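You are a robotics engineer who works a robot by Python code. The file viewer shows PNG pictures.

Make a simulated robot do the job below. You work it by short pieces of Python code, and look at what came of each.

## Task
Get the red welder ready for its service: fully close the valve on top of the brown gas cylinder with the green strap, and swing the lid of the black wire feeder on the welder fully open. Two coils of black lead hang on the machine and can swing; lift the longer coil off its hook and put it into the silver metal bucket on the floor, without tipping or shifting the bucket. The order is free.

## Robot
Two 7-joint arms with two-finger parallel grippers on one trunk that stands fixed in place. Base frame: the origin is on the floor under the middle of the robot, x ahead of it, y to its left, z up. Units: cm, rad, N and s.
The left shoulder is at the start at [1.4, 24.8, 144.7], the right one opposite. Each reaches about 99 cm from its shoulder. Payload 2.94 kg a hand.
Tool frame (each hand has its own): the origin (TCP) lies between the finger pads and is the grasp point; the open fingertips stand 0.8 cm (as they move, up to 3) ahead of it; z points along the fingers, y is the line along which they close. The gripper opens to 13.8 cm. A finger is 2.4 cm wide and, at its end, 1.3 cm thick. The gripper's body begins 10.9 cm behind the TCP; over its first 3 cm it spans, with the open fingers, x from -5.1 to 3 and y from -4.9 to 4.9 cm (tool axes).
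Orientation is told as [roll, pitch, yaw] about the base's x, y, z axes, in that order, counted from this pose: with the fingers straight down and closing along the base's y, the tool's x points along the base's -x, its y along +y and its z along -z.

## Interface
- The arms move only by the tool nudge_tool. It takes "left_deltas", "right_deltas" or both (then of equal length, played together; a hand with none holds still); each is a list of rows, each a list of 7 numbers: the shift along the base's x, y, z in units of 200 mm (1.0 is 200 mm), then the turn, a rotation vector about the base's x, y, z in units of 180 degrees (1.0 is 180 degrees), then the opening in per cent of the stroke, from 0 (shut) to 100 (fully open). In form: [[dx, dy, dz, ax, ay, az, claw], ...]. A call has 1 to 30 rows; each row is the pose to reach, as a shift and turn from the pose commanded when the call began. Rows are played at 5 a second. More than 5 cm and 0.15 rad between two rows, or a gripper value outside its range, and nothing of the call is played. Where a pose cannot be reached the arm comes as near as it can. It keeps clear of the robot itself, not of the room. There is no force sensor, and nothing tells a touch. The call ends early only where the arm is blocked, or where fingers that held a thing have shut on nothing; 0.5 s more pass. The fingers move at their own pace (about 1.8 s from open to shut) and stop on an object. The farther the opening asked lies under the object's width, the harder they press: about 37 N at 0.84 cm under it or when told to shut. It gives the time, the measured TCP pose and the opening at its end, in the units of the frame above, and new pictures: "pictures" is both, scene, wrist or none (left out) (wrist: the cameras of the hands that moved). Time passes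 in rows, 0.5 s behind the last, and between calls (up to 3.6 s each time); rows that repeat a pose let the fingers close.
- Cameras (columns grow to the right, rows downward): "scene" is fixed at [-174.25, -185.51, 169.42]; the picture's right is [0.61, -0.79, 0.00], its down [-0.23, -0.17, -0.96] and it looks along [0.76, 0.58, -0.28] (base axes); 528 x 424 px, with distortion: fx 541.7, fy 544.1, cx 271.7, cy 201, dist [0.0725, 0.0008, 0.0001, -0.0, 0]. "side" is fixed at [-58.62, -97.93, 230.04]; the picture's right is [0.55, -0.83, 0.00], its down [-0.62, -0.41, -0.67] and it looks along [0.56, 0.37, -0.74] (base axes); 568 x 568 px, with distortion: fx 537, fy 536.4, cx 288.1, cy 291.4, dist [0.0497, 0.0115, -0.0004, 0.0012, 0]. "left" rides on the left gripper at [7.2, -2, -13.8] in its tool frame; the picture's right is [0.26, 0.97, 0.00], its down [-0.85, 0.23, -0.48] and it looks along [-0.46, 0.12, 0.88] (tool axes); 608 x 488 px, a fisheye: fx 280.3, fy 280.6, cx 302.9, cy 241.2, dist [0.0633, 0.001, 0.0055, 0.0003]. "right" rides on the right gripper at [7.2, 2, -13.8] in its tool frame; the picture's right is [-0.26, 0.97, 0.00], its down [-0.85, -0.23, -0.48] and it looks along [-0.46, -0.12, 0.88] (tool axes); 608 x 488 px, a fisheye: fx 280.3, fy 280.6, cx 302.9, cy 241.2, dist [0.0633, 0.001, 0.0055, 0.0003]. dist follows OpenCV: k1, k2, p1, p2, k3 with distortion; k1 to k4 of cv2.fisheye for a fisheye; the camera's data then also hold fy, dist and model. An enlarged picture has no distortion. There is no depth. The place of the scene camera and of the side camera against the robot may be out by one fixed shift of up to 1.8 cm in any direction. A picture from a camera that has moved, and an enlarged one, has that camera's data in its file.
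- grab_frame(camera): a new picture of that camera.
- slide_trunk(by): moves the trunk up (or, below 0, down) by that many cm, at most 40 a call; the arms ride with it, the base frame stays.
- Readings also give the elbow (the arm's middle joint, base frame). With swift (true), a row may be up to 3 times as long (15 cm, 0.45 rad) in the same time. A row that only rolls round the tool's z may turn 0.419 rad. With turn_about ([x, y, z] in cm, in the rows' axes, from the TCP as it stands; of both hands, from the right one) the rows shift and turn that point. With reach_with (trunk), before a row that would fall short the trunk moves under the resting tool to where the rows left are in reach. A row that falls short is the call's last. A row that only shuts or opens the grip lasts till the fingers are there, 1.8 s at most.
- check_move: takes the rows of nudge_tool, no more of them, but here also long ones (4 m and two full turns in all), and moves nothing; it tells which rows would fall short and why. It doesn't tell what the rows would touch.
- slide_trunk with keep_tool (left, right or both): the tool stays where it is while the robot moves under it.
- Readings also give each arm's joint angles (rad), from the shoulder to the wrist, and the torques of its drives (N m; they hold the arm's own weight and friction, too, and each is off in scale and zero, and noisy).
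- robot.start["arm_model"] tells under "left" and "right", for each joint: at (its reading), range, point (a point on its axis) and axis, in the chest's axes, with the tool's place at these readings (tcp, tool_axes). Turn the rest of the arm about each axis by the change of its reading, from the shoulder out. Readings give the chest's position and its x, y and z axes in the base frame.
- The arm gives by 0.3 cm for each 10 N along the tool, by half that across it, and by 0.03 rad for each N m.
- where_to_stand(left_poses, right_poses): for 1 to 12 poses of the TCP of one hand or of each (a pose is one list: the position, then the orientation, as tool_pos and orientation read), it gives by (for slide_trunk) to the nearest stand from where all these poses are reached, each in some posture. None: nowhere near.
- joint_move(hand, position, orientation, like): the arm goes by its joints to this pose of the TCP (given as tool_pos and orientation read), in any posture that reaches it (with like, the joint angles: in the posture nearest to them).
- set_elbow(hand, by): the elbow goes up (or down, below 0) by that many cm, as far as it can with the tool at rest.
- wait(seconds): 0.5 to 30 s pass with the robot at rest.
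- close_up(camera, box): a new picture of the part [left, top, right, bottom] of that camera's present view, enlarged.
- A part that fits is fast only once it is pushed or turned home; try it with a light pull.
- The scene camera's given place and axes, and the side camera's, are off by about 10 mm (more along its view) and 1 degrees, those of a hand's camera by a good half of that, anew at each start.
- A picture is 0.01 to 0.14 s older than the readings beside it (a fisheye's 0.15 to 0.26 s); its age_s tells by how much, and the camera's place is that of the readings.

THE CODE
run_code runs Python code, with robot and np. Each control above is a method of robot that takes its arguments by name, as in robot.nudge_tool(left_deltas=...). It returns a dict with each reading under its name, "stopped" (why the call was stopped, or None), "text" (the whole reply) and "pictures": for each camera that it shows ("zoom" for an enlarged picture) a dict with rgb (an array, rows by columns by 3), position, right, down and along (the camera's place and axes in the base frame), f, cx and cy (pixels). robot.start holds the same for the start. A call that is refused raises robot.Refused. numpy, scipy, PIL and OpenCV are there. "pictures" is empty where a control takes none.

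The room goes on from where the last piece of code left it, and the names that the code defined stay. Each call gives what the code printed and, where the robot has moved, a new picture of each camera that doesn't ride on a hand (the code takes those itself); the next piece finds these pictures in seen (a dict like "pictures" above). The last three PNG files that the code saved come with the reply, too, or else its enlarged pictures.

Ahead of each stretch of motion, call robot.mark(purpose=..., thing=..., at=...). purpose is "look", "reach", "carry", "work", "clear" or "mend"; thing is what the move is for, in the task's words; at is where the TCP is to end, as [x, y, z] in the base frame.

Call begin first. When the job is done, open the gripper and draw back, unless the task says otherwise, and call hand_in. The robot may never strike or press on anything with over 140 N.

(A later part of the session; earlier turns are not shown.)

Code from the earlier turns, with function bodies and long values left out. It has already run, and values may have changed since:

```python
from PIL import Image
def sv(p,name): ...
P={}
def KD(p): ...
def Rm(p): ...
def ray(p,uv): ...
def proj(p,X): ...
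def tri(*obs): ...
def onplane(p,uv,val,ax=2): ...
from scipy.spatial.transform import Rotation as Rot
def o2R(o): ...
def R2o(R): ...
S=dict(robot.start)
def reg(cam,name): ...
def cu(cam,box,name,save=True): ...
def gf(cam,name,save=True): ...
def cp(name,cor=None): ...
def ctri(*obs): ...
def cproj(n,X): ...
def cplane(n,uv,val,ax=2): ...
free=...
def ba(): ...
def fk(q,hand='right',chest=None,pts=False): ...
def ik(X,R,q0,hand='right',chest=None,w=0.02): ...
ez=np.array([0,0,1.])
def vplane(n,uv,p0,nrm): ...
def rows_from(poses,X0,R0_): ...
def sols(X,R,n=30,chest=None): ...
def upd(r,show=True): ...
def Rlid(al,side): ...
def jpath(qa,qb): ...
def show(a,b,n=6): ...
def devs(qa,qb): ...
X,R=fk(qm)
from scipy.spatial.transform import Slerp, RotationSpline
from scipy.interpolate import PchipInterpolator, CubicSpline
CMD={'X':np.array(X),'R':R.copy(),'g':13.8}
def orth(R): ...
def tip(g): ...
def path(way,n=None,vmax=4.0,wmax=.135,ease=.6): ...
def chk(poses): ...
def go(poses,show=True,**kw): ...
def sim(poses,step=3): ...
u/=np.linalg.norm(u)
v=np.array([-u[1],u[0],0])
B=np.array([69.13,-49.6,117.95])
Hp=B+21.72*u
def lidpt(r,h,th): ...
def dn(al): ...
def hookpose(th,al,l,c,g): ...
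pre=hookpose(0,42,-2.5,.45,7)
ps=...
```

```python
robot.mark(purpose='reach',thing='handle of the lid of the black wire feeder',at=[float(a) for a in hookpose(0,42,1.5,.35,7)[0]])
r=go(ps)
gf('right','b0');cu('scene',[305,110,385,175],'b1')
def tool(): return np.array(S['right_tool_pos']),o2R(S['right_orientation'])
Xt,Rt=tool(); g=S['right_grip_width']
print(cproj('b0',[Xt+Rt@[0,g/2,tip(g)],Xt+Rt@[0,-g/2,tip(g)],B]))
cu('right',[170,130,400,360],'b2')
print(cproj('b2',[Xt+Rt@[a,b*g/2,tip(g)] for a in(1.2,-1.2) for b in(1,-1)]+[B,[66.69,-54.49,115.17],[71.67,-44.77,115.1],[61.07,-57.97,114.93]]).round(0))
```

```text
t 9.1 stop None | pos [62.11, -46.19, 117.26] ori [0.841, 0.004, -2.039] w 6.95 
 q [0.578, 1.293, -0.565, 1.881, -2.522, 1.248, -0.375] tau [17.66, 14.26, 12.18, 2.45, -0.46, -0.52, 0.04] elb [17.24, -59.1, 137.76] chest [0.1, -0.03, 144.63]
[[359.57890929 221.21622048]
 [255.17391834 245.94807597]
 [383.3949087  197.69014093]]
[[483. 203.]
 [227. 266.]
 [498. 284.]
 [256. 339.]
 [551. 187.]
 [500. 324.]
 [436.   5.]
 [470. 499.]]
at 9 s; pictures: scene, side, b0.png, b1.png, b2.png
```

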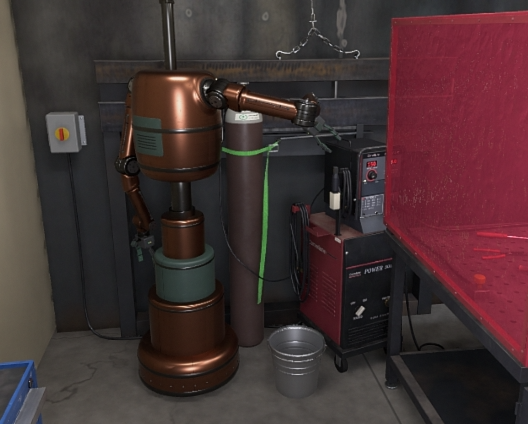

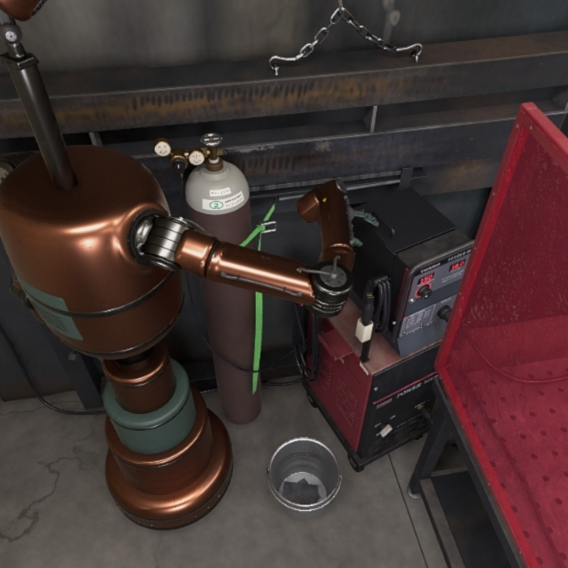

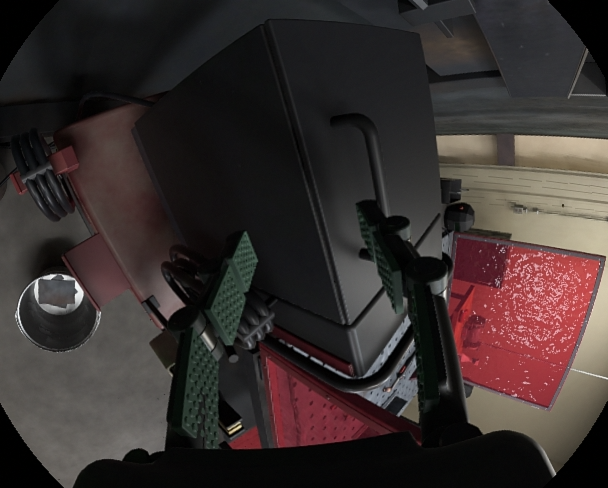

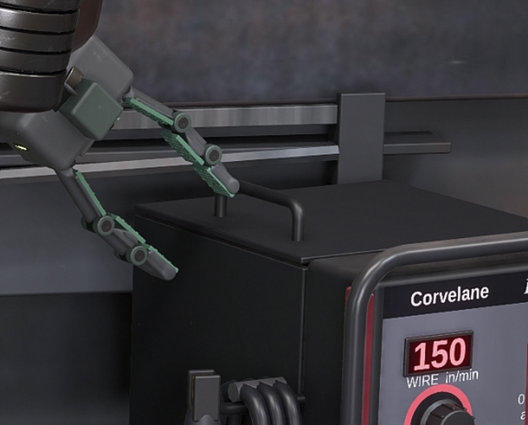

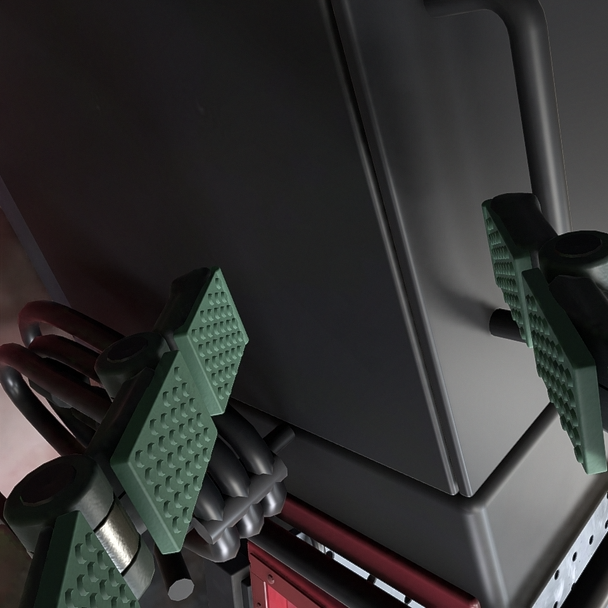

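```python
keys=[(0,42,-1.7,.45,7),(0,42,-.6,.45,7),(0,42,.5,.4,7),(0,42,1.3,.35,7),(1.2,42.5,1.7,.15,7),(3.5,43.5,1.85,0,7),(7,45,1.9,0,7),(11,46,1.9,0,7),(15,47,2,0,7),(19,47,2.1,0,7),(22.5,47,2.1,0,7),(25,47,2.1,0,7)]
ps=[hookpose(*k) for k in keys]
for X,R,g in ps:
    lo=X+R@[0,-g/2,tip(g)];up=X+R@[0,g/2,tip(g)]; print(((lo-Hp)@u).round(2),(lo[2]-114.7).round(2),'|',((up-Hp)@u).round(2),(up[2]-114.7).round(2))
robot.mark(purpose='work',thing='lid of the black wire feeder',at=[float(a) for a in ps[-1][0]])
r=go(ps)
gf('right','c0');cu('scene',[305,95,395,170],'c1')
th=np.radians(25)
for n in['c0','c1']: print(cproj(n,[lidpt(25.05,.2,th)-11.1*v,lidpt(25.05,.2,th)+12.9*v,lidpt(0,0,th)-11.1*v,lidpt(0,0,th)+12.9*v,lidpt(21.72,3.25,th)]).round(0))
```

```text
-29.14 -2.45 | -24.46 2.75
-28.32 -3.19 | -23.64 2.02
-27.47 -3.88 | -22.79 1.32
-26.84 -4.38 | -22.16 0.82
-26.41 -4.01 | -21.68 1.15
-26.16 -3.05 | -21.34 2.03
-26.01 -1.66 | -21.06 3.29
-25.68 -0.11 | -20.64 4.75
-25.17 1.33 | -20.05 6.1
-24.45 2.64 | -19.33 7.41
-23.79 3.81 | -18.67 8.59
-23.28 4.62 | -18.16 9.4
t 11.9 stop None | pos [68.28, -49.13, 123.82] ori [0.751, 0.003, -2.041] w 6.95 
 q [0.78, 1.257, -0.557, 1.588, -2.302, 1.274, -0.656] tau [21.77, 14.44, 12.24, 1.97, -0.1, -0.57, -0.02] elb [21.95, -57.51, 140.28] chest [0.11, -0.03, 144.62]
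[[357. 383.]
 [245. -13.]
 [395. 222.]
 [361.  41.]
 [393. 229.]]
[[298. 187.]
 [149. 149.]
 [500. 286.]
 [344. 243.]
 [267. 150.]]
at 12 s; pictures: scene, side, c0.png, c1.png
```

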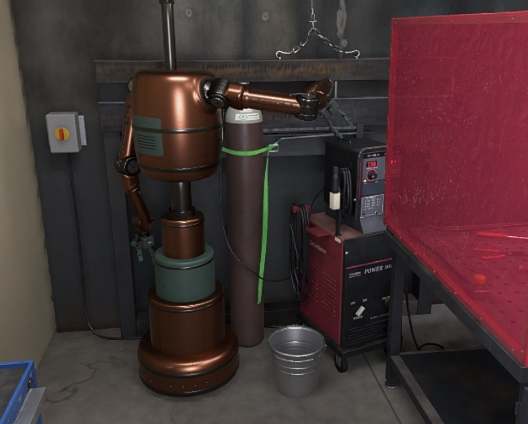

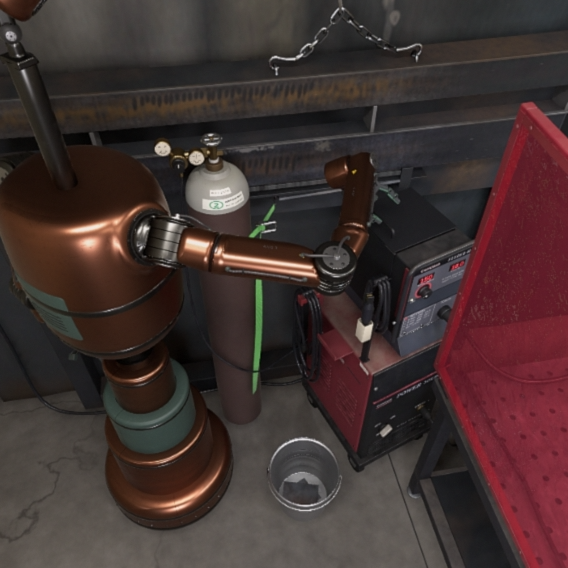

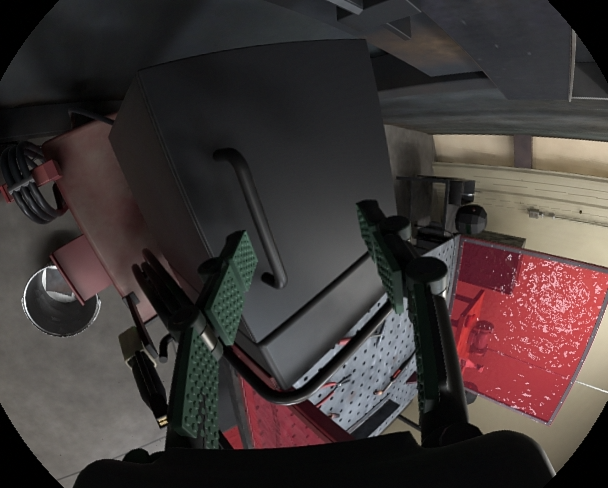

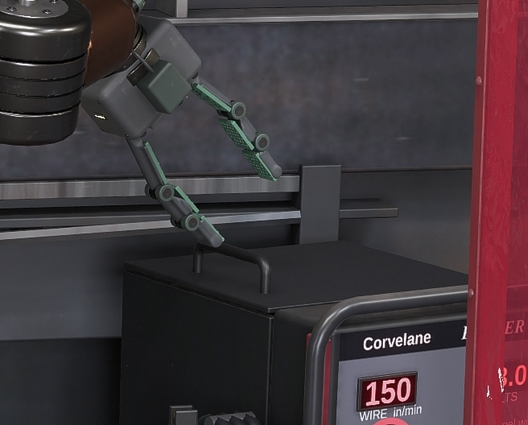

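```python
cu('right',[150,130,370,360],'c2')
print('hb',ctri(('b0',(334,122)),('c0',(218,155))),'hf',ctri(('b0',(362,254)),('c0',(266,277))))
print('lnf',ctri(('b0',(349,325)),('c0',(259,344))),'lnb',ctri(('b0',(269,19)),('c0',(141,70))))
print(cproj('c2',[B,[66.69,-54.49,115.17],[71.67,-44.77,115.1],[61.07,-57.97,114.93]]).round(0))
print(cproj('c1',[B,[66.69,-54.49,115.17],[71.67,-44.77,115.1],[61.07,-57.97,114.93]]).round(0))
def bright(n,gam=.5,name=None):
    a=np.asarray(P[n]['rgb'])/255.; Image.fromarray((a**gam*255).astype(np.uint8)).save((name or n)+'.png')
bright('c2');cu('right',[300,20,480,260],'c3');bright('c3');cu('scene',[325,105,365,145],'c4');bright('c4')
```

```text
hb (array([ 72.17, -44.74, 114.72]), [0.05, 0.05]) hf (array([ 67.01, -55.09, 114.62]), [0.03, 0.03])
lnf (array([ 61.17, -59.07, 114.26]), [0.11, 0.11]) lnb (array([ 72.81, -36.47, 114.34]), [0.03, 0.03])
[[323. 270.]
 [331. 381.]
 [214.  97.]
 [307. 540.]]
[[232. 251.]
 [265. 292.]
 [199. 272.]
 [269. 309.]]
at 12 s; pictures: c2.png, c3.png, c4.png
```

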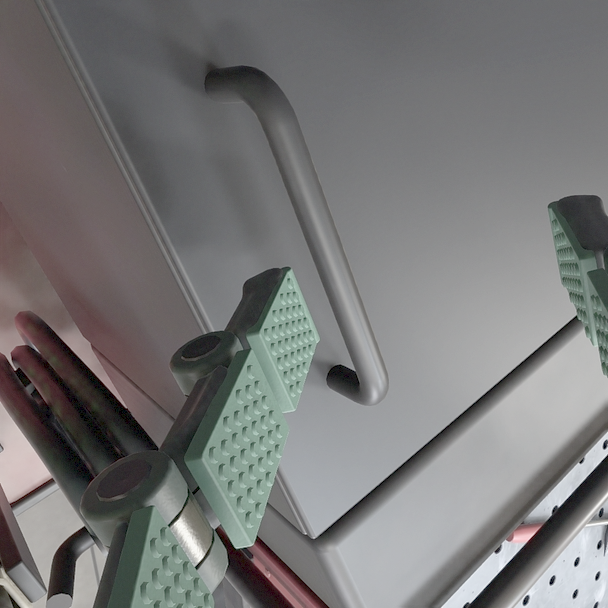

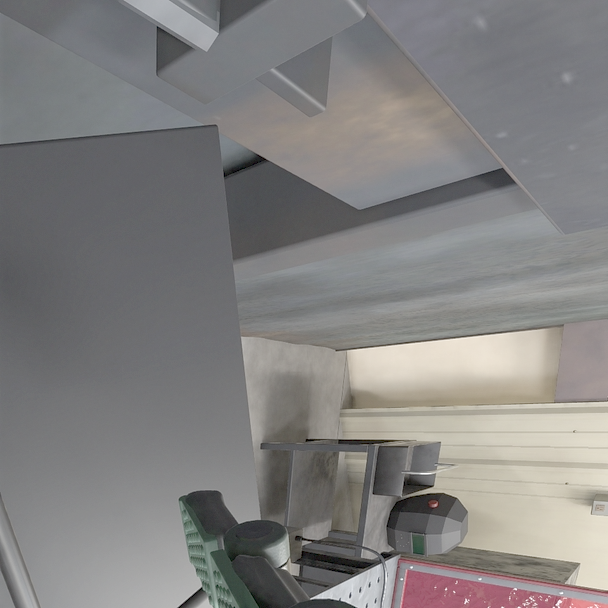

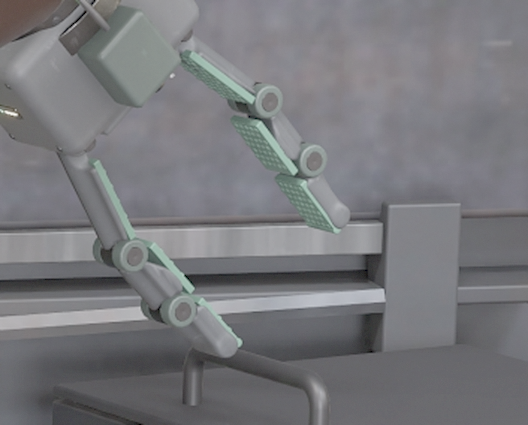

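```python
B=np.array([69.2,-49.65,117.95])
def barpose(th,al,l,g,off=0,gt=None):
    th,al=np.radians([th,al]);d,n=dn(al)
    return (lidpt(21.68,3.25,th)+(l-tip(max(g,.9)))*d+off*n,Rlid(al,1),g)
ps=[barpose(0,47,-2.0,5.6,2.4),barpose(0,47,-1.9,4.1,1.3),barpose(0,47,-1.7,2.7,.4),barpose(0,47,-1.2,2.1,.1),barpose(0,47,-.2,2.1,.1),barpose(0,47,.8,2.1,.1),barpose(0,47,1.4,2.1,.1),barpose(0,47,1.5,2.1,0)]
ps.append((ps[-1][0],ps[-1][1],0))
robot.mark(purpose='mend',thing='handle of the lid of the black wire feeder',at=[float(a) for a in ps[-1][0]])
r=go(ps)
cu('right',[200,130,420,350],'d0');bright('d0')
```

```text
t 14.8 stop None | pos [68.3, -49.21, 118.89] ori [0.748, 0.0, -2.036] w 0.97 
 q [0.728, 1.223, -0.588, 1.573, -2.358, 1.206, -0.627] tau [25.04, 17.29, 14.38, 1.9, -0.72, -1.32, 0.02] elb [21.55, -57.01, 137.95] chest [0.13, -0.04, 144.62]
at 15 s; pictures: scene, side, d0.png
```

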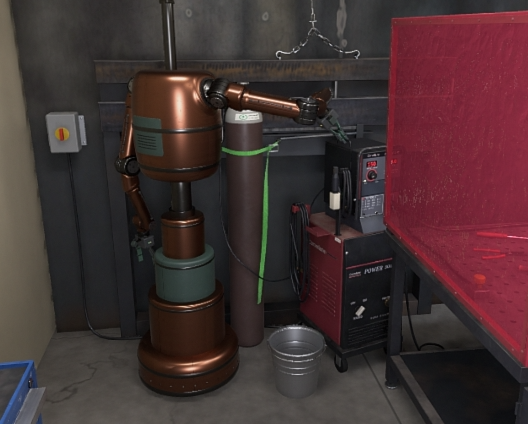

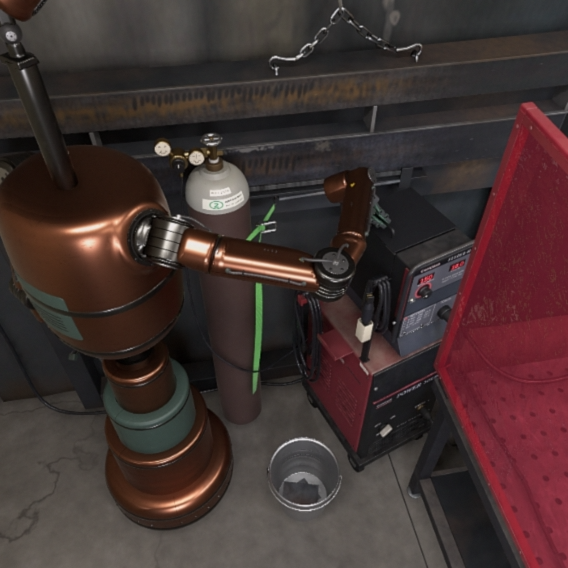

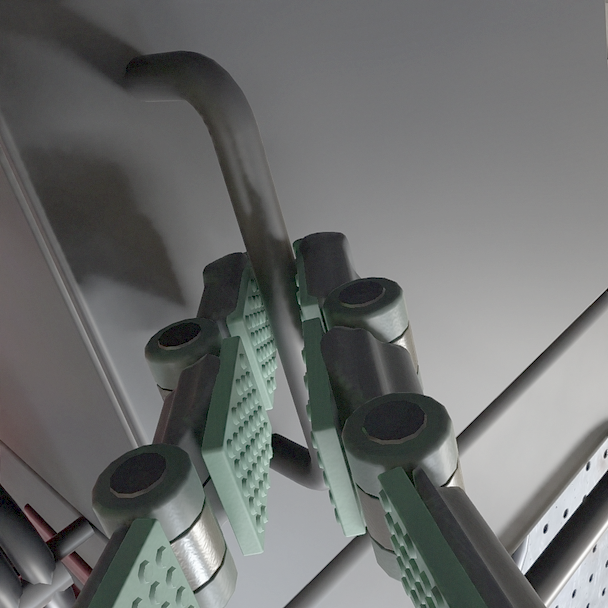

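```python
cu('scene',[322,112,362,152],'d1');bright('d1')
ps=[barpose(t,47,1.5,0) for t in[.7,1.8,3.2,5,7,9,10]]
robot.mark(purpose='work',thing='lid of the black wire feeder',at=[float(a) for a in ps[-1][0]])
r=go(ps); print(ps[-1][0],R2o(ps[-1][1]))
cu('right',[200,130,420,350],'d2');bright('d2');cu('scene',[315,105,385,160],'d3');bright('d3')
```

```text
t 16.7 stop None | pos [68.79, -49.53, 122.28] ori [0.734, 0.0, -2.031] w 0.97 
 q [0.782, 1.236, -0.574, 1.543, -2.299, 1.25, -0.684] tau [28.95, 17.6, 16.52, 1.2, -2.17, -2.88, 0.2] elb [22.24, -57.0, 139.47] chest [0.09, -0.05, 144.65]
[ 69.14446991 -49.60728663 122.64924114] [ 7.50491578e-01  2.22044605e-16 -2.03729700e+00]
at 17 s; pictures: scene, side, d1.png, d2.png, d3.png
```

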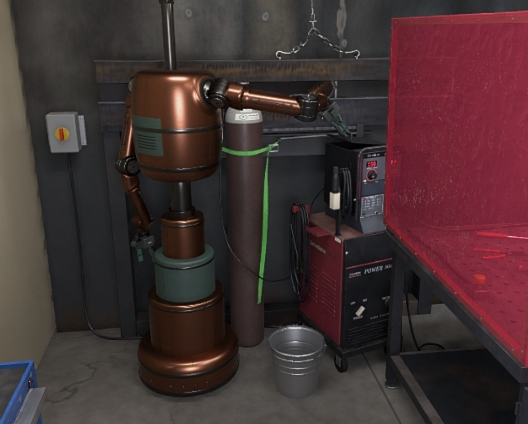

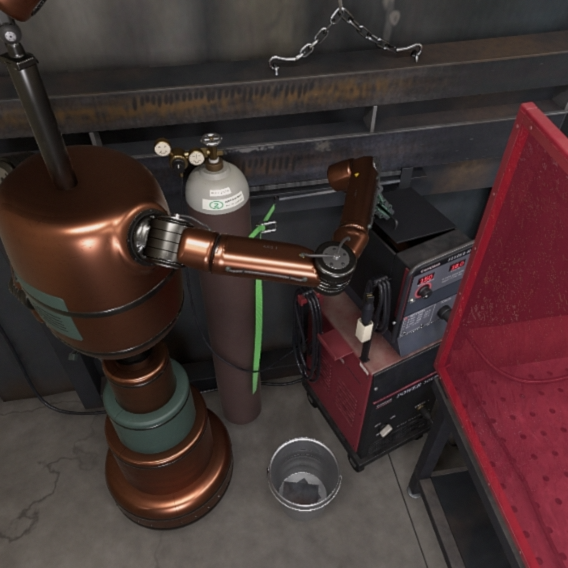

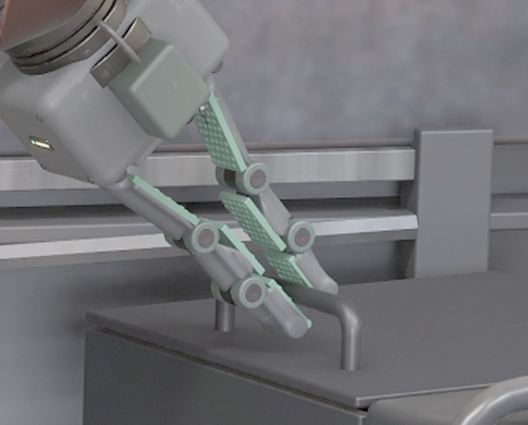

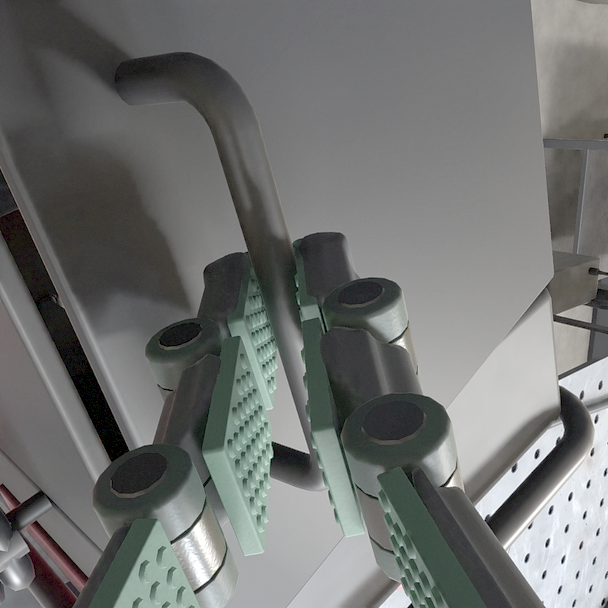

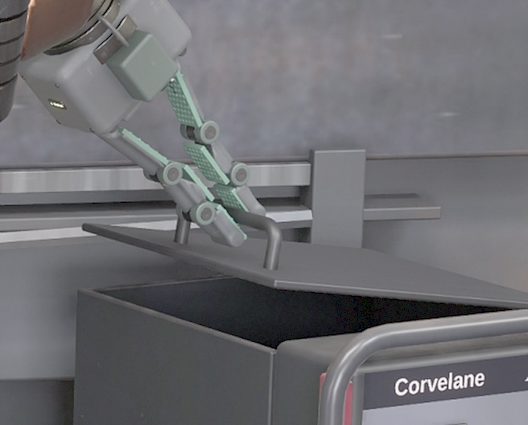

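```python
def jac(q):
    X0,R0_=fk(q);J=np.zeros((6,7))
    for i in range(7):
        qq=np.array(q,float);qq[i]+=1e-4;X,R=fk(qq);J[:3,i]=(X-X0)/1e-2;J[3:,i]=Rot.from_matrix(R@R0_.T).as_rotvec()/1e-4
    return J
J=jac(S['right_joint angles']);dt=np.array(S['right_joint torques'])-[21.77,14.44,12.24,1.97,-0.1,-0.57,-0.02]
F=np.linalg.lstsq(J[:3].T,dt,rcond=None)[0];print(F@u,F@v,F[2],J[:3].T@F-dt)
th=np.radians(9)
print(cproj('d3',[lidpt(25.05,.2,th)-11.1*v,lidpt(25.05,.2,th)+12.9*v]).round(0))
ks=[(12,47),(15.5,47.5),(20,48),(25,49),(30,50),(35,51),(40,52),(45,53),(50,54),(54.5,55),(58,55.5),(60.5,56),(62,56)]
ps=[barpose(t,a,1.5,0) for t,a in ks]
sim(ps);chk(ps)
```

```text
9.497189859612277 1.4493634812803982 7.1958259654877 [-0.36902502 -0.21005721  0.70452584 -0.15450253  0.15564018  0.10126355
 -0.22057785]
[[278. 282.]
 [ 84. 225.]]
0 [ 69.4 -49.7 123.4] 0 [ 0.8   1.24 -0.57  1.54 -2.31  1.25 -0.68] 0.0 elb [ 22. -57. 140.] wr [ 54. -42. 142.]
3 [ 71.4 -50.8 127.8] 0 [ 0.9   1.22 -0.56  1.41 -2.24  1.31 -0.81] 0.0 elb [ 24. -56. 142.] wr [ 56. -43. 147.]
6 [ 74.8 -52.5 132.2] 0 [ 1.06  1.15 -0.56  1.17 -2.21  1.37 -0.98] 0.0 elb [ 28. -53. 144.] wr [ 61. -45. 152.]
9 [ 79.  -54.5 135.3] 0 [ 1.24  1.03 -0.57  0.82 -2.23  1.37 -1.19] 0.0 elb [ 32. -49. 146.] wr [ 66. -48. 156.]
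12 [ 81.3 -55.7 136.5] 0 [ 1.36  0.95 -0.58  0.55 -2.26  1.33 -1.32] 0.0 elb [ 35. -46. 149.] wr [ 68. -49. 158.]
check 13 every row is in reach
at 17 s; pictures: scene, side
```

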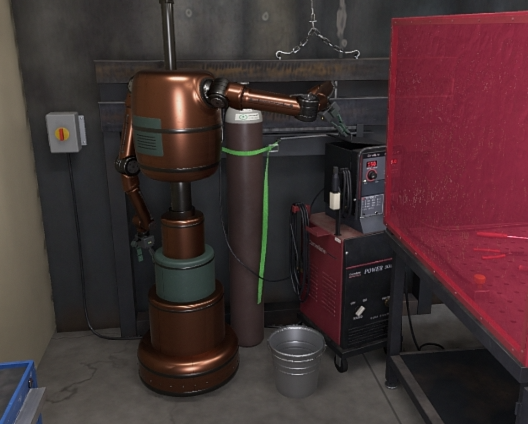

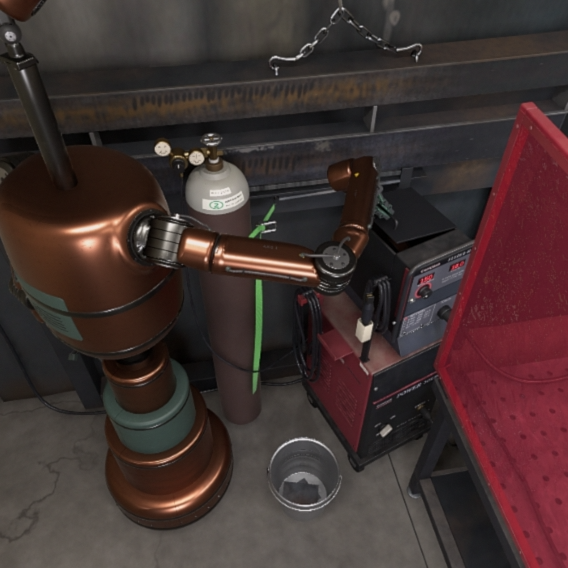

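```python
def barpose(th,al,l,g,off=0,dr=0):
    th,al=np.radians([th,al]);d,n=dn(al)
    return (lidpt(21.68+dr,3.25,th)+(l-tip(max(g,.9)))*d+off*n,Rlid(al,1),g)
ps=[barpose(t,a,1.5,0,dr=.2*min(1,(t-10)/20)) for t,a in ks]
robot.mark(purpose='work',thing='lid of the black wire feeder',at=[float(a) for a in ps[-1][0]])
def go(poses,show=True,**kw):
    r=robot.nudge_tool(right_deltas=[[float(a) for a in r] for r in rows_from(poses,CMD['X'],CMD['R'])],**kw); upd(r,show)
    if r['stopped']:
        print('!!',r['text']); CMD.update(X=np.array(r['right_tool_pos']),R=o2R(r['right_orientation']),g=poses[-1][2])
    else: CMD.update(X=np.array(poses[-1][0]),R=poses[-1][1],g=poses[-1][2])
    if show: print(' err',(np.array(r['right_tool_pos'])-poses[-1][0]).round(2),Rot.from_matrix(o2R(r['right_orientation'])@poses[-1][1].T).as_rotvec().round(3))
    return r
r=go(ps)
gf('right','e0');bright('e0');cu('scene',[320,85,400,160],'e1');bright('e1');cu('side',[350,130,490,270],'e2');bright('e2')
```

```text
t 19.8 stop None | pos [80.73, -55.59, 136.65] ori [0.576, 0.002, -2.03] w 0.97 
 q [1.37, 0.96, -0.597, 0.555, -2.232, 1.346, -1.33] tau [33.66, 11.26, 7.37, 5.79, 0.11, -3.52, 0.21] elb [35.06, -45.84, 149.11] chest [0.08, -0.05, 144.65]
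 err [-0.52  0.11 -0.01] [0.01  0.015 0.007]
at 20 s; pictures: scene, side, e0.png, e1.png, e2.png
```

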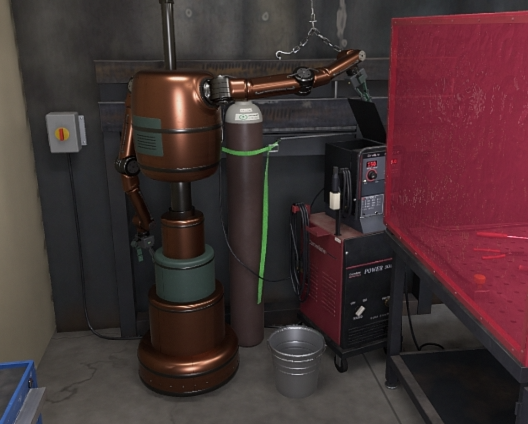

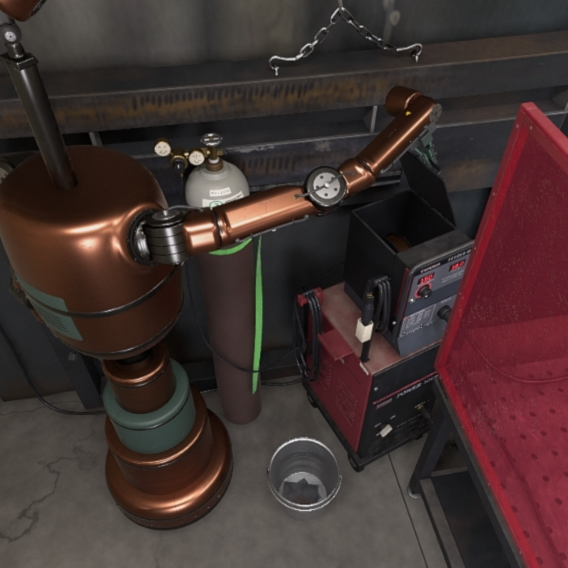

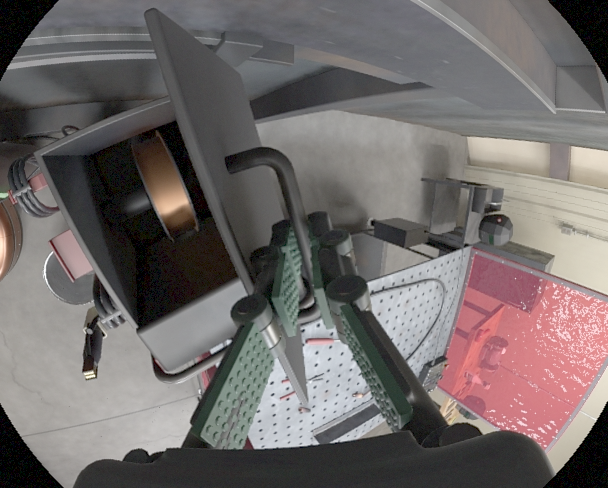

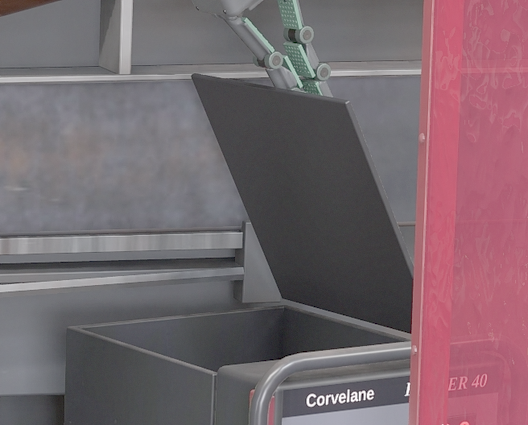

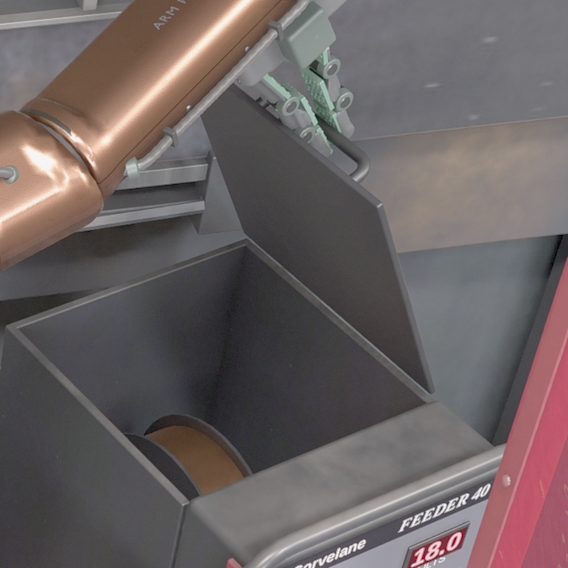

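```python
def az(X): return round(float((X-Hp)@u),2),round(float(X[2]-114.7),2),round(float((X-Hp)@v),2)
for obs in [[('e1',(349,101)),('e2',(383,205)),('e0',(310,407))],[('e1',(195,73)),('e0',(155,9))]]:
    X,e=ctri(*obs); a=az(X); print(a,e,np.hypot(a[0],a[1]),np.degrees(np.arctan2(a[1],-a[0])))
cu('right',[200,120,380,340],'e3');bright('e3')
d,n=dn(np.radians(56))
X0=CMD['X'].copy()
robot.mark(purpose='clear',thing='handle of the lid of the black wire feeder',at=[float(a) for a in X0-.3*n-7*d])
r=go([(X0-.3*n,CMD['R'],2.0),(X0-.3*n,CMD['R'],2.05)])
cu('right',[200,120,380,340],'e4');bright('e4');cu('side',[350,130,490,270],'e5');bright('e5')
```

```text
(-12.12, 22.5, -11.44) [0.1, 0.07, 0.17] 25.55668992651435 61.69013375871454
(-11.71, 22.44, 12.99) [0.04, 0.04] 25.311611959731053 62.44282562331552
t 20.8 stop None | pos [80.92, -55.69, 136.83] ori [0.59, 0.002, -2.035] w 1.97 
 q [1.365, 0.967, -0.599, 0.576, -2.234, 1.34, -1.314] tau [27.5, 8.79, 6.45, 5.31, 1.05, -1.03, 0.19] elb [34.77, -46.26, 149.19] chest [0.12, -0.08, 144.66]
 err [-0.1  -0.1   0.34] [0.003 0.002 0.002]
at 21 s; pictures: scene, side, e3.png, e4.png, e5.png
```

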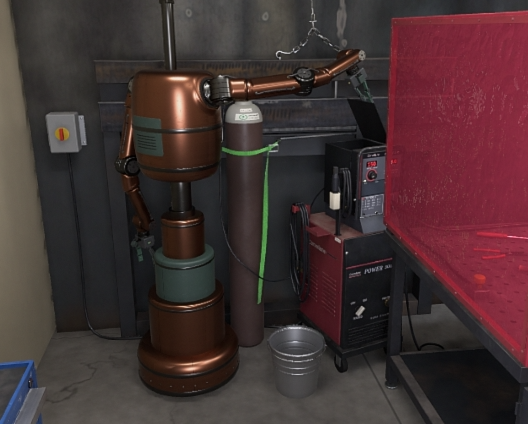

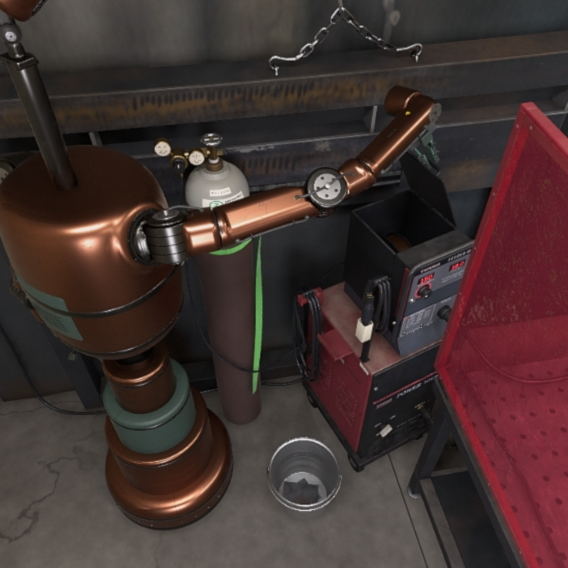

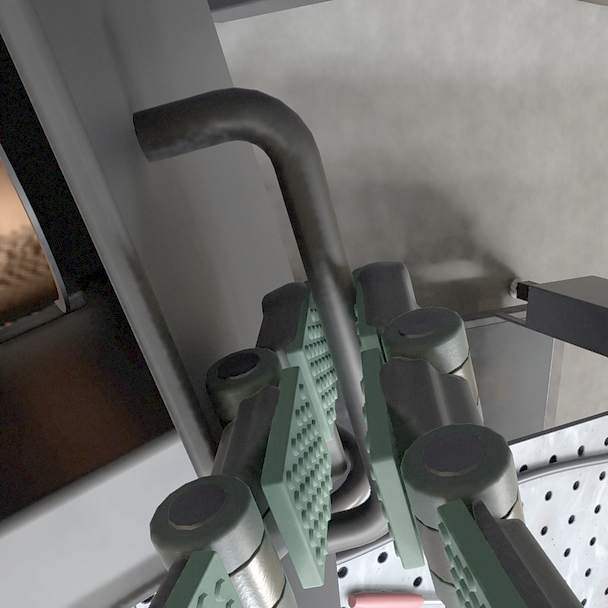

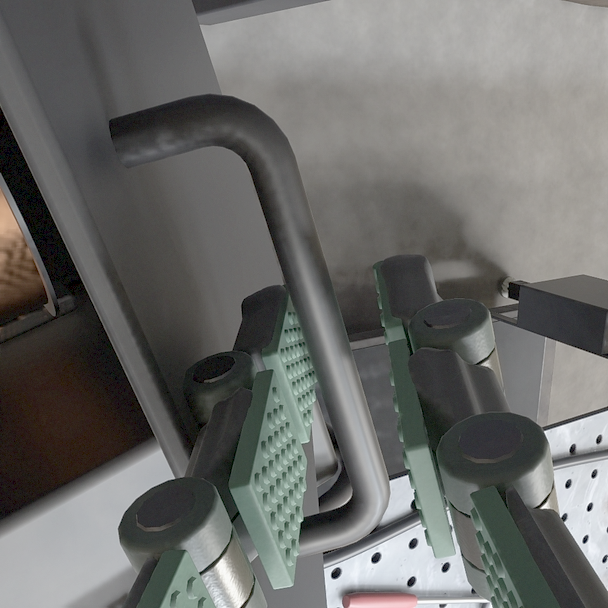

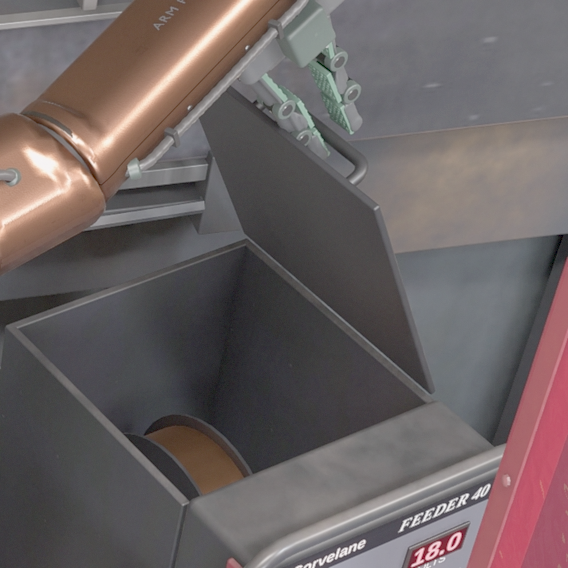

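```python
cu('scene',[320,85,400,160],'e6');bright('e6');cu('right',[255,200,335,280],'e7');bright('e7');cu('side',[405,140,455,190],'e8');bright('e8')
Xt,Rt=tool()
def tf(X): return ((np.array(X)-Xt)@Rt).round(2)
for n,b in [('e2',(383,205)),('e5',(378,208))]:
    X=vplane(n,b,Hp-11.4*v,v); a=az(X); print(a,np.degrees(np.arctan2(a[1],-a[0])))
for nm,b,vv in [('bar L',(287,270),1.8),('bar R',(327,262),1.8),('foot',(118,141),5.5),('pad tip',(287,287),1.2),('pad base',(275,372),1.2),('upper pad tip',(374,265),1.2),('knuckle c',(212,367),1.5),('knuckle out',(184,385),1.4),('knuckle2 c',(167,510),1.6),('knuckle2 out',(119,530),1.5),('lid edge top',(186,400),0)]:
    print(nm,tf(vplane('e4',b,Xt+vv*v,v)))
```

```text
(-12.14, 22.44, -11.4) 61.586690949414276
(-12.56, 22.33, -11.4) 60.64346468691413
bar L [ 1.79 -1.01  2.43]
bar R [ 1.79 -0.03  2.31]
foot [ 5.49 -4.    3.37]
pad tip [ 1.19 -1.24  2.86]
pad base [ 1.2  -1.18 -1.21]
upper pad tip [1.19 0.98 2.9 ]
knuckle c [ 1.51 -2.42 -0.96]
knuckle out [ 1.41 -2.99 -1.25]
knuckle2 c [ 1.61 -2.33 -5.24]
knuckle2 out [ 1.52 -3.1  -5.34]
lid edge top [-0.   -3.87  0.61]
at 21 s; pictures: e6.png, e7.png, e8.png
```

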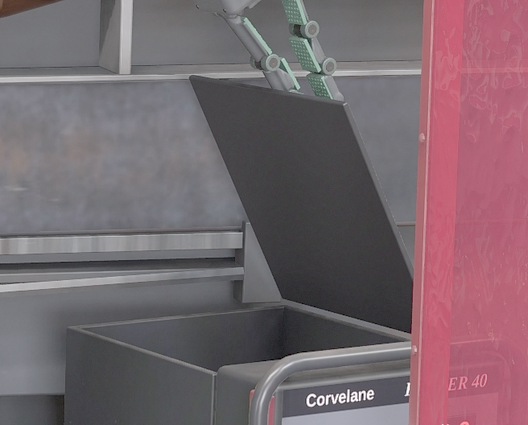

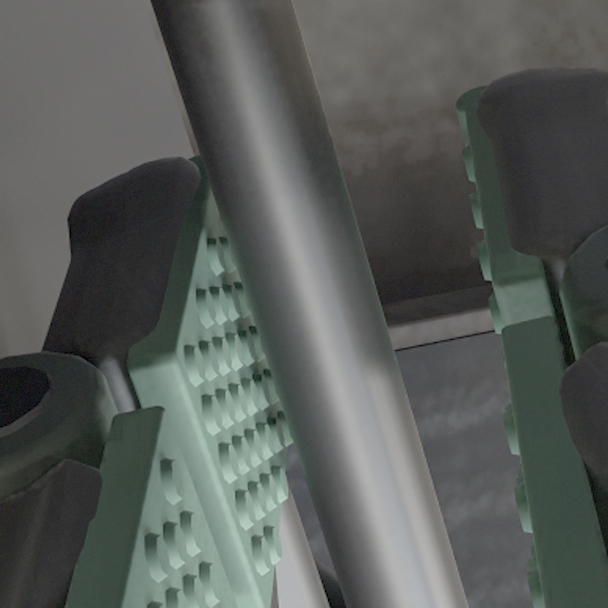

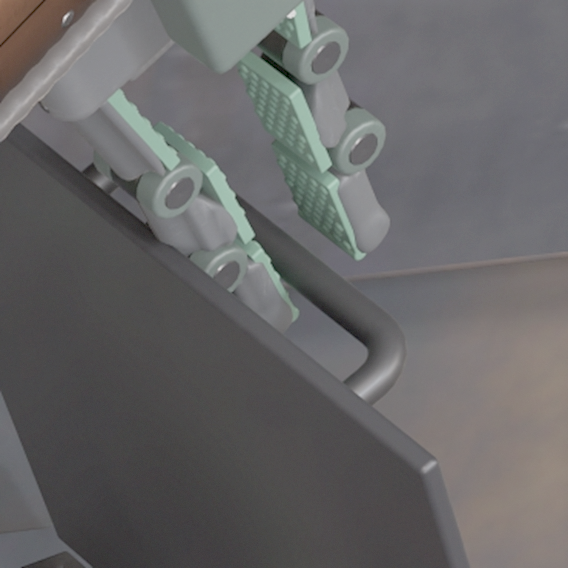

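```python
Hp[2]=115.05
def padpose(th,al,l,g,gap=0):
    th,al=np.radians([th,al]);d,n=dn(al)
    return (lidpt(21.7,2.9,th)+(l-2.9)*d+(g/2-.42-gap)*n+[0,0,-.2],Rlid(al,1),g)
print(padpose(60.25,56,1.55,2.05)[0],CMD['X'])
ps=[padpose(61.2,56,1.5,2.05),padpose(63,56.5,1.45,2.05),padpose(65,57,1.35,2.05),padpose(66,57.3,1.3,2.05)]
sim(ps,1);chk(ps)
```

```text
[ 80.93431752 -55.54431704 136.58645456] [ 81.02362083 -55.58928763 136.49226005]
0 [ 81.2 -55.7 136.8] 2.0 [ 1.37  0.96 -0.6   0.56 -2.24  1.33 -1.32] 0.0 elb [ 35. -46. 149.] wr [ 68. -49. 158.]
1 [ 81.8 -56.  137. ] 2.0 [ 1.41  0.93 -0.6   0.47 -2.25  1.31 -1.36] 0.0 elb [ 36. -45. 150.] wr [ 69. -50. 159.]
2 [ 82.4 -56.3 137.4] 2.0 [ 1.47  0.89 -0.6   0.33 -2.27  1.28 -1.42] 0.0 elb [ 37. -43. 152.] wr [ 70. -50. 159.]
3 [ 82.7 -56.4 137.5] 2.0 [ 1.52  0.86 -0.59  0.23 -2.29  1.26 -1.47] 0.0 elb [ 37. -42. 153.] wr [ 70. -50. 159.]
check 4 every row is in reach
at 21 s; pictures: scene, side
```

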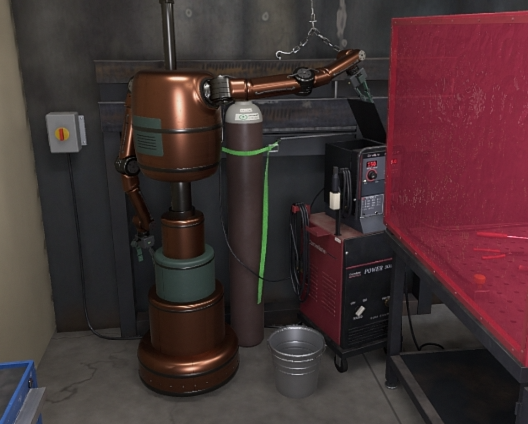

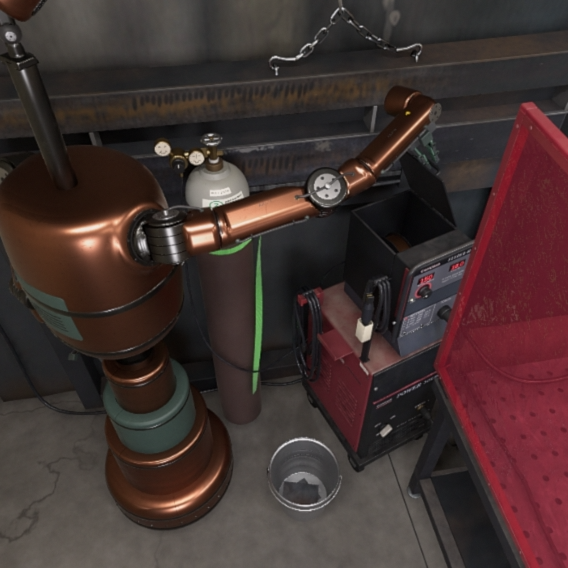

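```python
robot.mark(purpose='work',thing='lid of the black wire feeder',at=[float(a) for a in ps[-1][0]])
r=go(ps)
cu('right',[200,120,380,340],'f4');bright('f4');cu('side',[405,135,465,195],'f5');bright('f5');cu('right',[255,200,335,280],'f7');bright('f7')
print(jac(S['right_joint angles'])[:3].T@dn(np.radians(57.3))[1])
```

```text
t 22.2 stop None | pos [82.15, -56.33, 137.42] ori [0.549, 0.006, -2.032] w 2.07 
 q [1.525, 0.855, -0.59, 0.204, -2.278, 1.271, -1.492] tau [34.42, 9.0, 4.31, 7.23, 0.62, -3.83, 0.19] elb [37.37, -41.51, 152.87] chest [0.07, -0.04, 144.65]
 err [-0.54  0.1  -0.11] [0.015 0.017 0.005]
[ 4.62273287e-01  2.07534146e-01  7.00835268e-02  1.94619684e-01
  9.97158083e-04 -2.56098270e-01 -5.05900066e-05]
at 22 s; pictures: scene, side, f4.png, f5.png, f7.png
```

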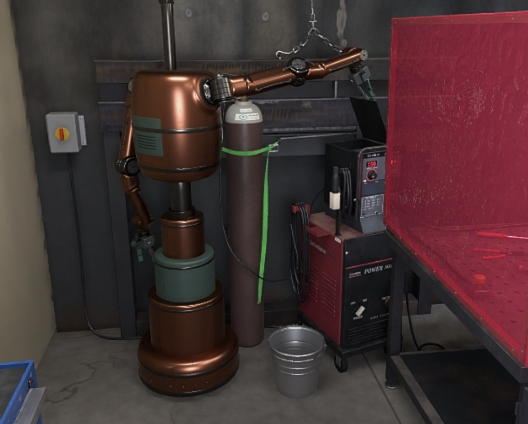

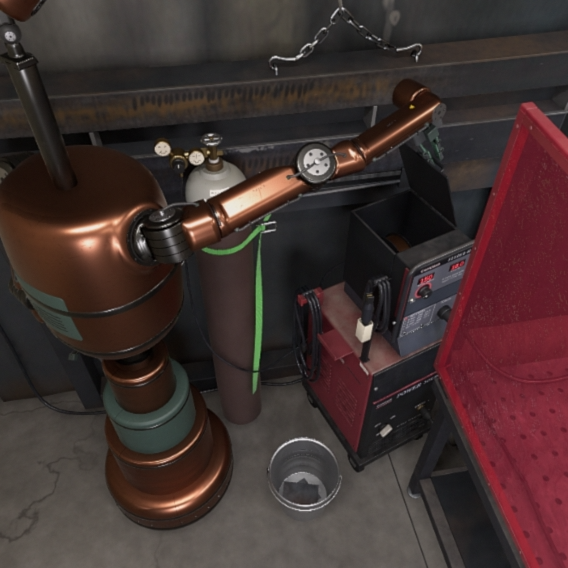

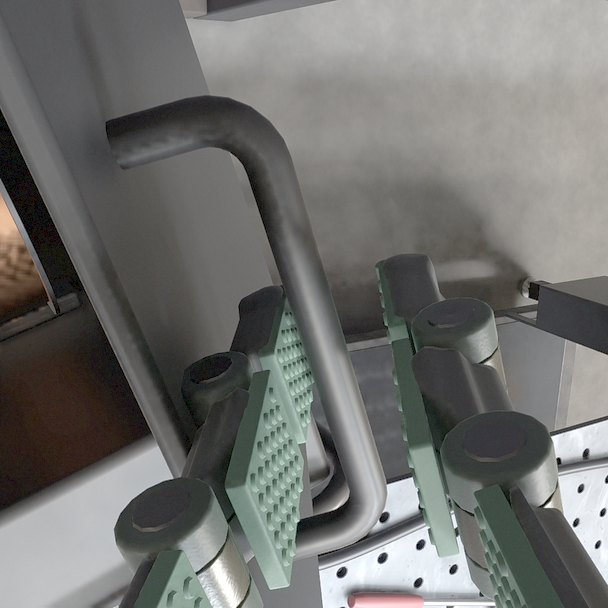

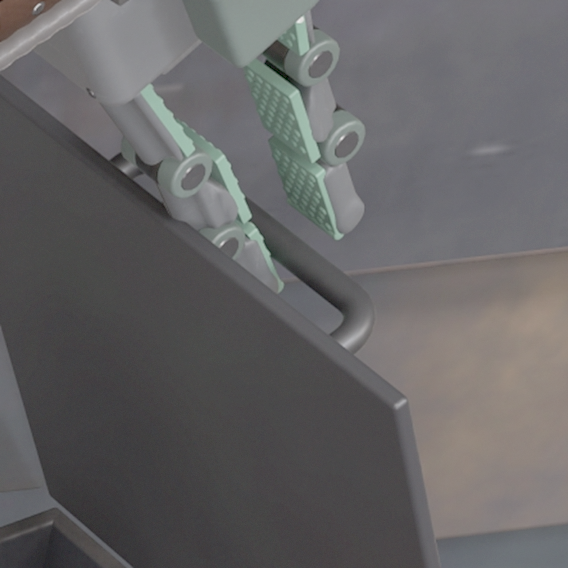

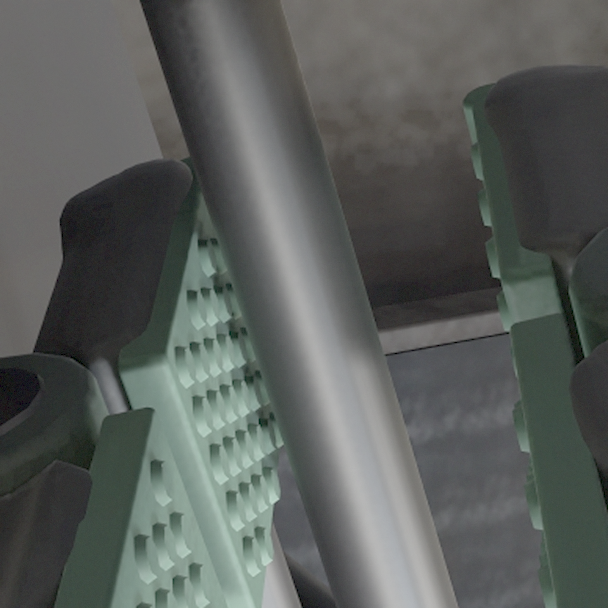

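```python
def lidang(n,b):
    X=vplane(n,b,Hp-11.4*v,v); a=(X-Hp)@u; z=X[2]-Hp[2]; return round(float(np.degrees(np.arctan2(z,-a))),1),round(float(np.hypot(a,z)),2)
print(lidang('e8',(430,465)),lidang('f5',(401,404)))
ps=[padpose(64.5,57.8,1.2,2.05),padpose(63.2,58.5,.7,2.05,.15)]
robot.mark(purpose='clear',thing='handle of the lid of the black wire feeder',at=[float(a) for a in padpose(63.2,60,-5.5,2.05,.15)[0]])
r=go(ps)
cu('right',[200,120,380,340],'g4');bright('g4');cu('side',[405,135,465,195],'g5');bright('g5');cu('right',[255,200,335,280],'g7');bright('g7')
```

```text
(60.1, 25.5) (63.6, 25.33)
t 23.0 stop None | pos [81.53, -56.05, 137.23] ori [0.545, -0.001, -2.033] w 1.98 
 q [1.459, 0.908, -0.606, 0.377, -2.253, 1.333, -1.412] tau [34.87, 10.38, 6.54, 7.69, 1.72, -0.82, 0.02] elb [35.99, -43.59, 151.21] chest [0.23, -0.14, 144.57]
 err [ 0.11 -0.26 -0.41] [0.001 0.005 0.004]
at 23 s; pictures: scene, side, g4.png, g5.png, g7.png
```

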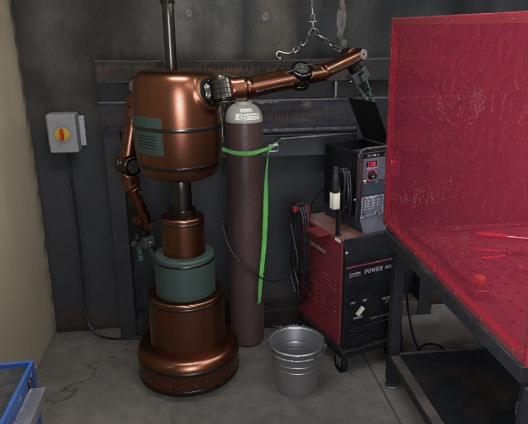

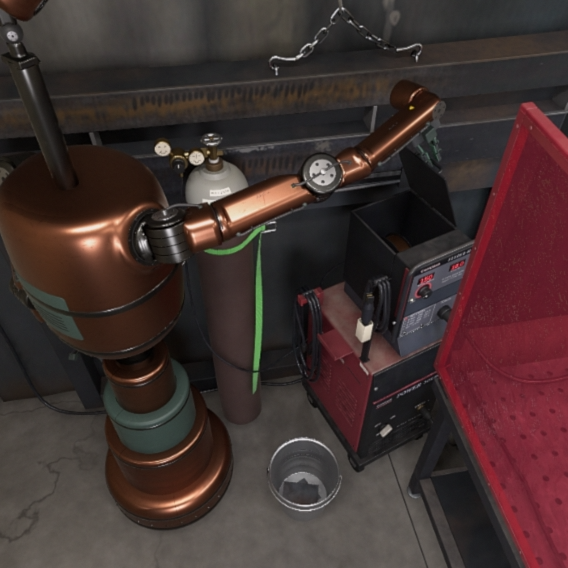

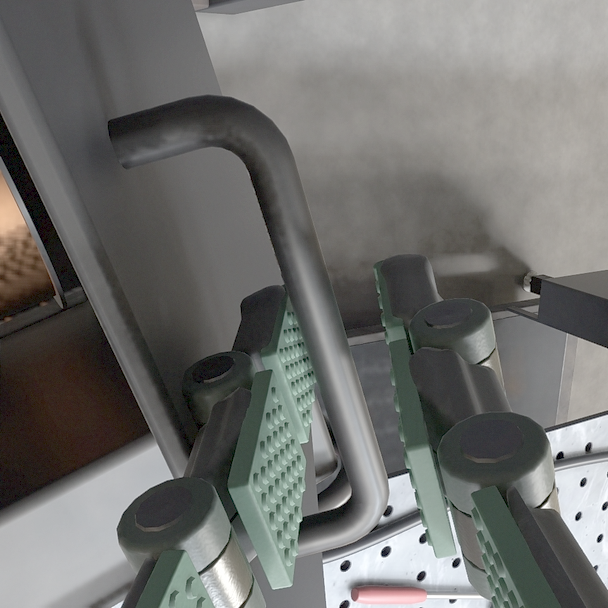

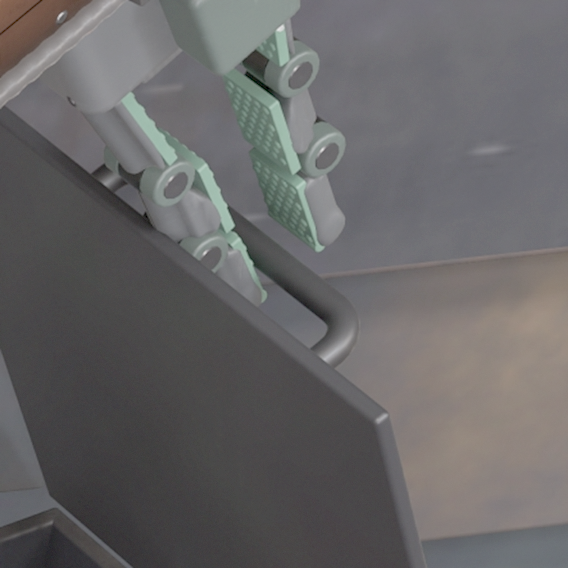

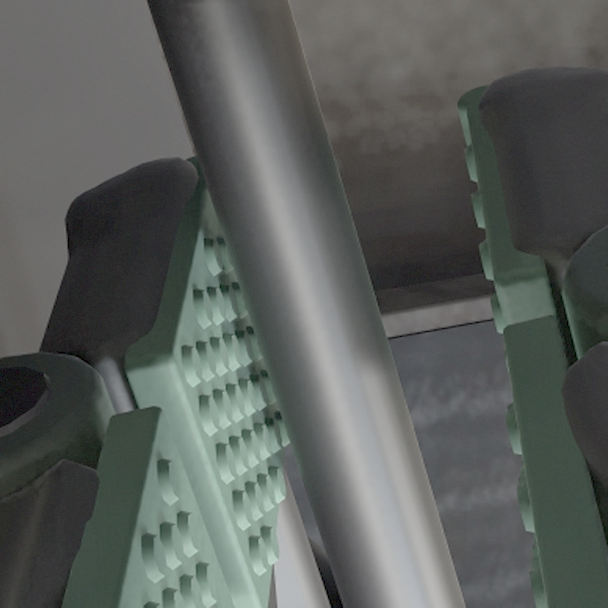

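```python
print(lidang('g5',(381,418)))
Xt,Rt=tool()
# where the model puts the bar in the tool frame now
print(tf(lidpt(21.7,2.9,np.radians(61.6))))
for k in [(61.6,63,1.0,2.05,.3),(61,63,1.0,2.05,.3),(60.5,63,1.0,2.05,.3)]:
    p=padpose(*k); print(k,p[0].round(2),ik(p[0]+[0,0,.2],p[1],np.array(S['right_joint angles'])))
```

```text
(61.9, 25.42)
[ 0.19 -0.91  1.45]
(61.6, 63, 1.0, 2.05, 0.3) [ 81.06 -55.61 137.15] (array([ 1.571,  0.804, -0.065,  0.114, -2.813,  1.346, -1.55 ]), 0.0)
(61, 63, 1.0, 2.05, 0.3) [ 80.87 -55.51 137.07] (array([ 1.567,  0.839, -0.596,  0.146, -2.289,  1.34 , -1.511]), 0.0)
(60.5, 63, 1.0, 2.05, 0.3) [ 80.71 -55.43 137.  ] (array([ 1.539,  0.859, -0.603,  0.212, -2.274,  1.362, -1.482]), 0.0)
at 23 s; pictures: none, as the robot has not moved
```

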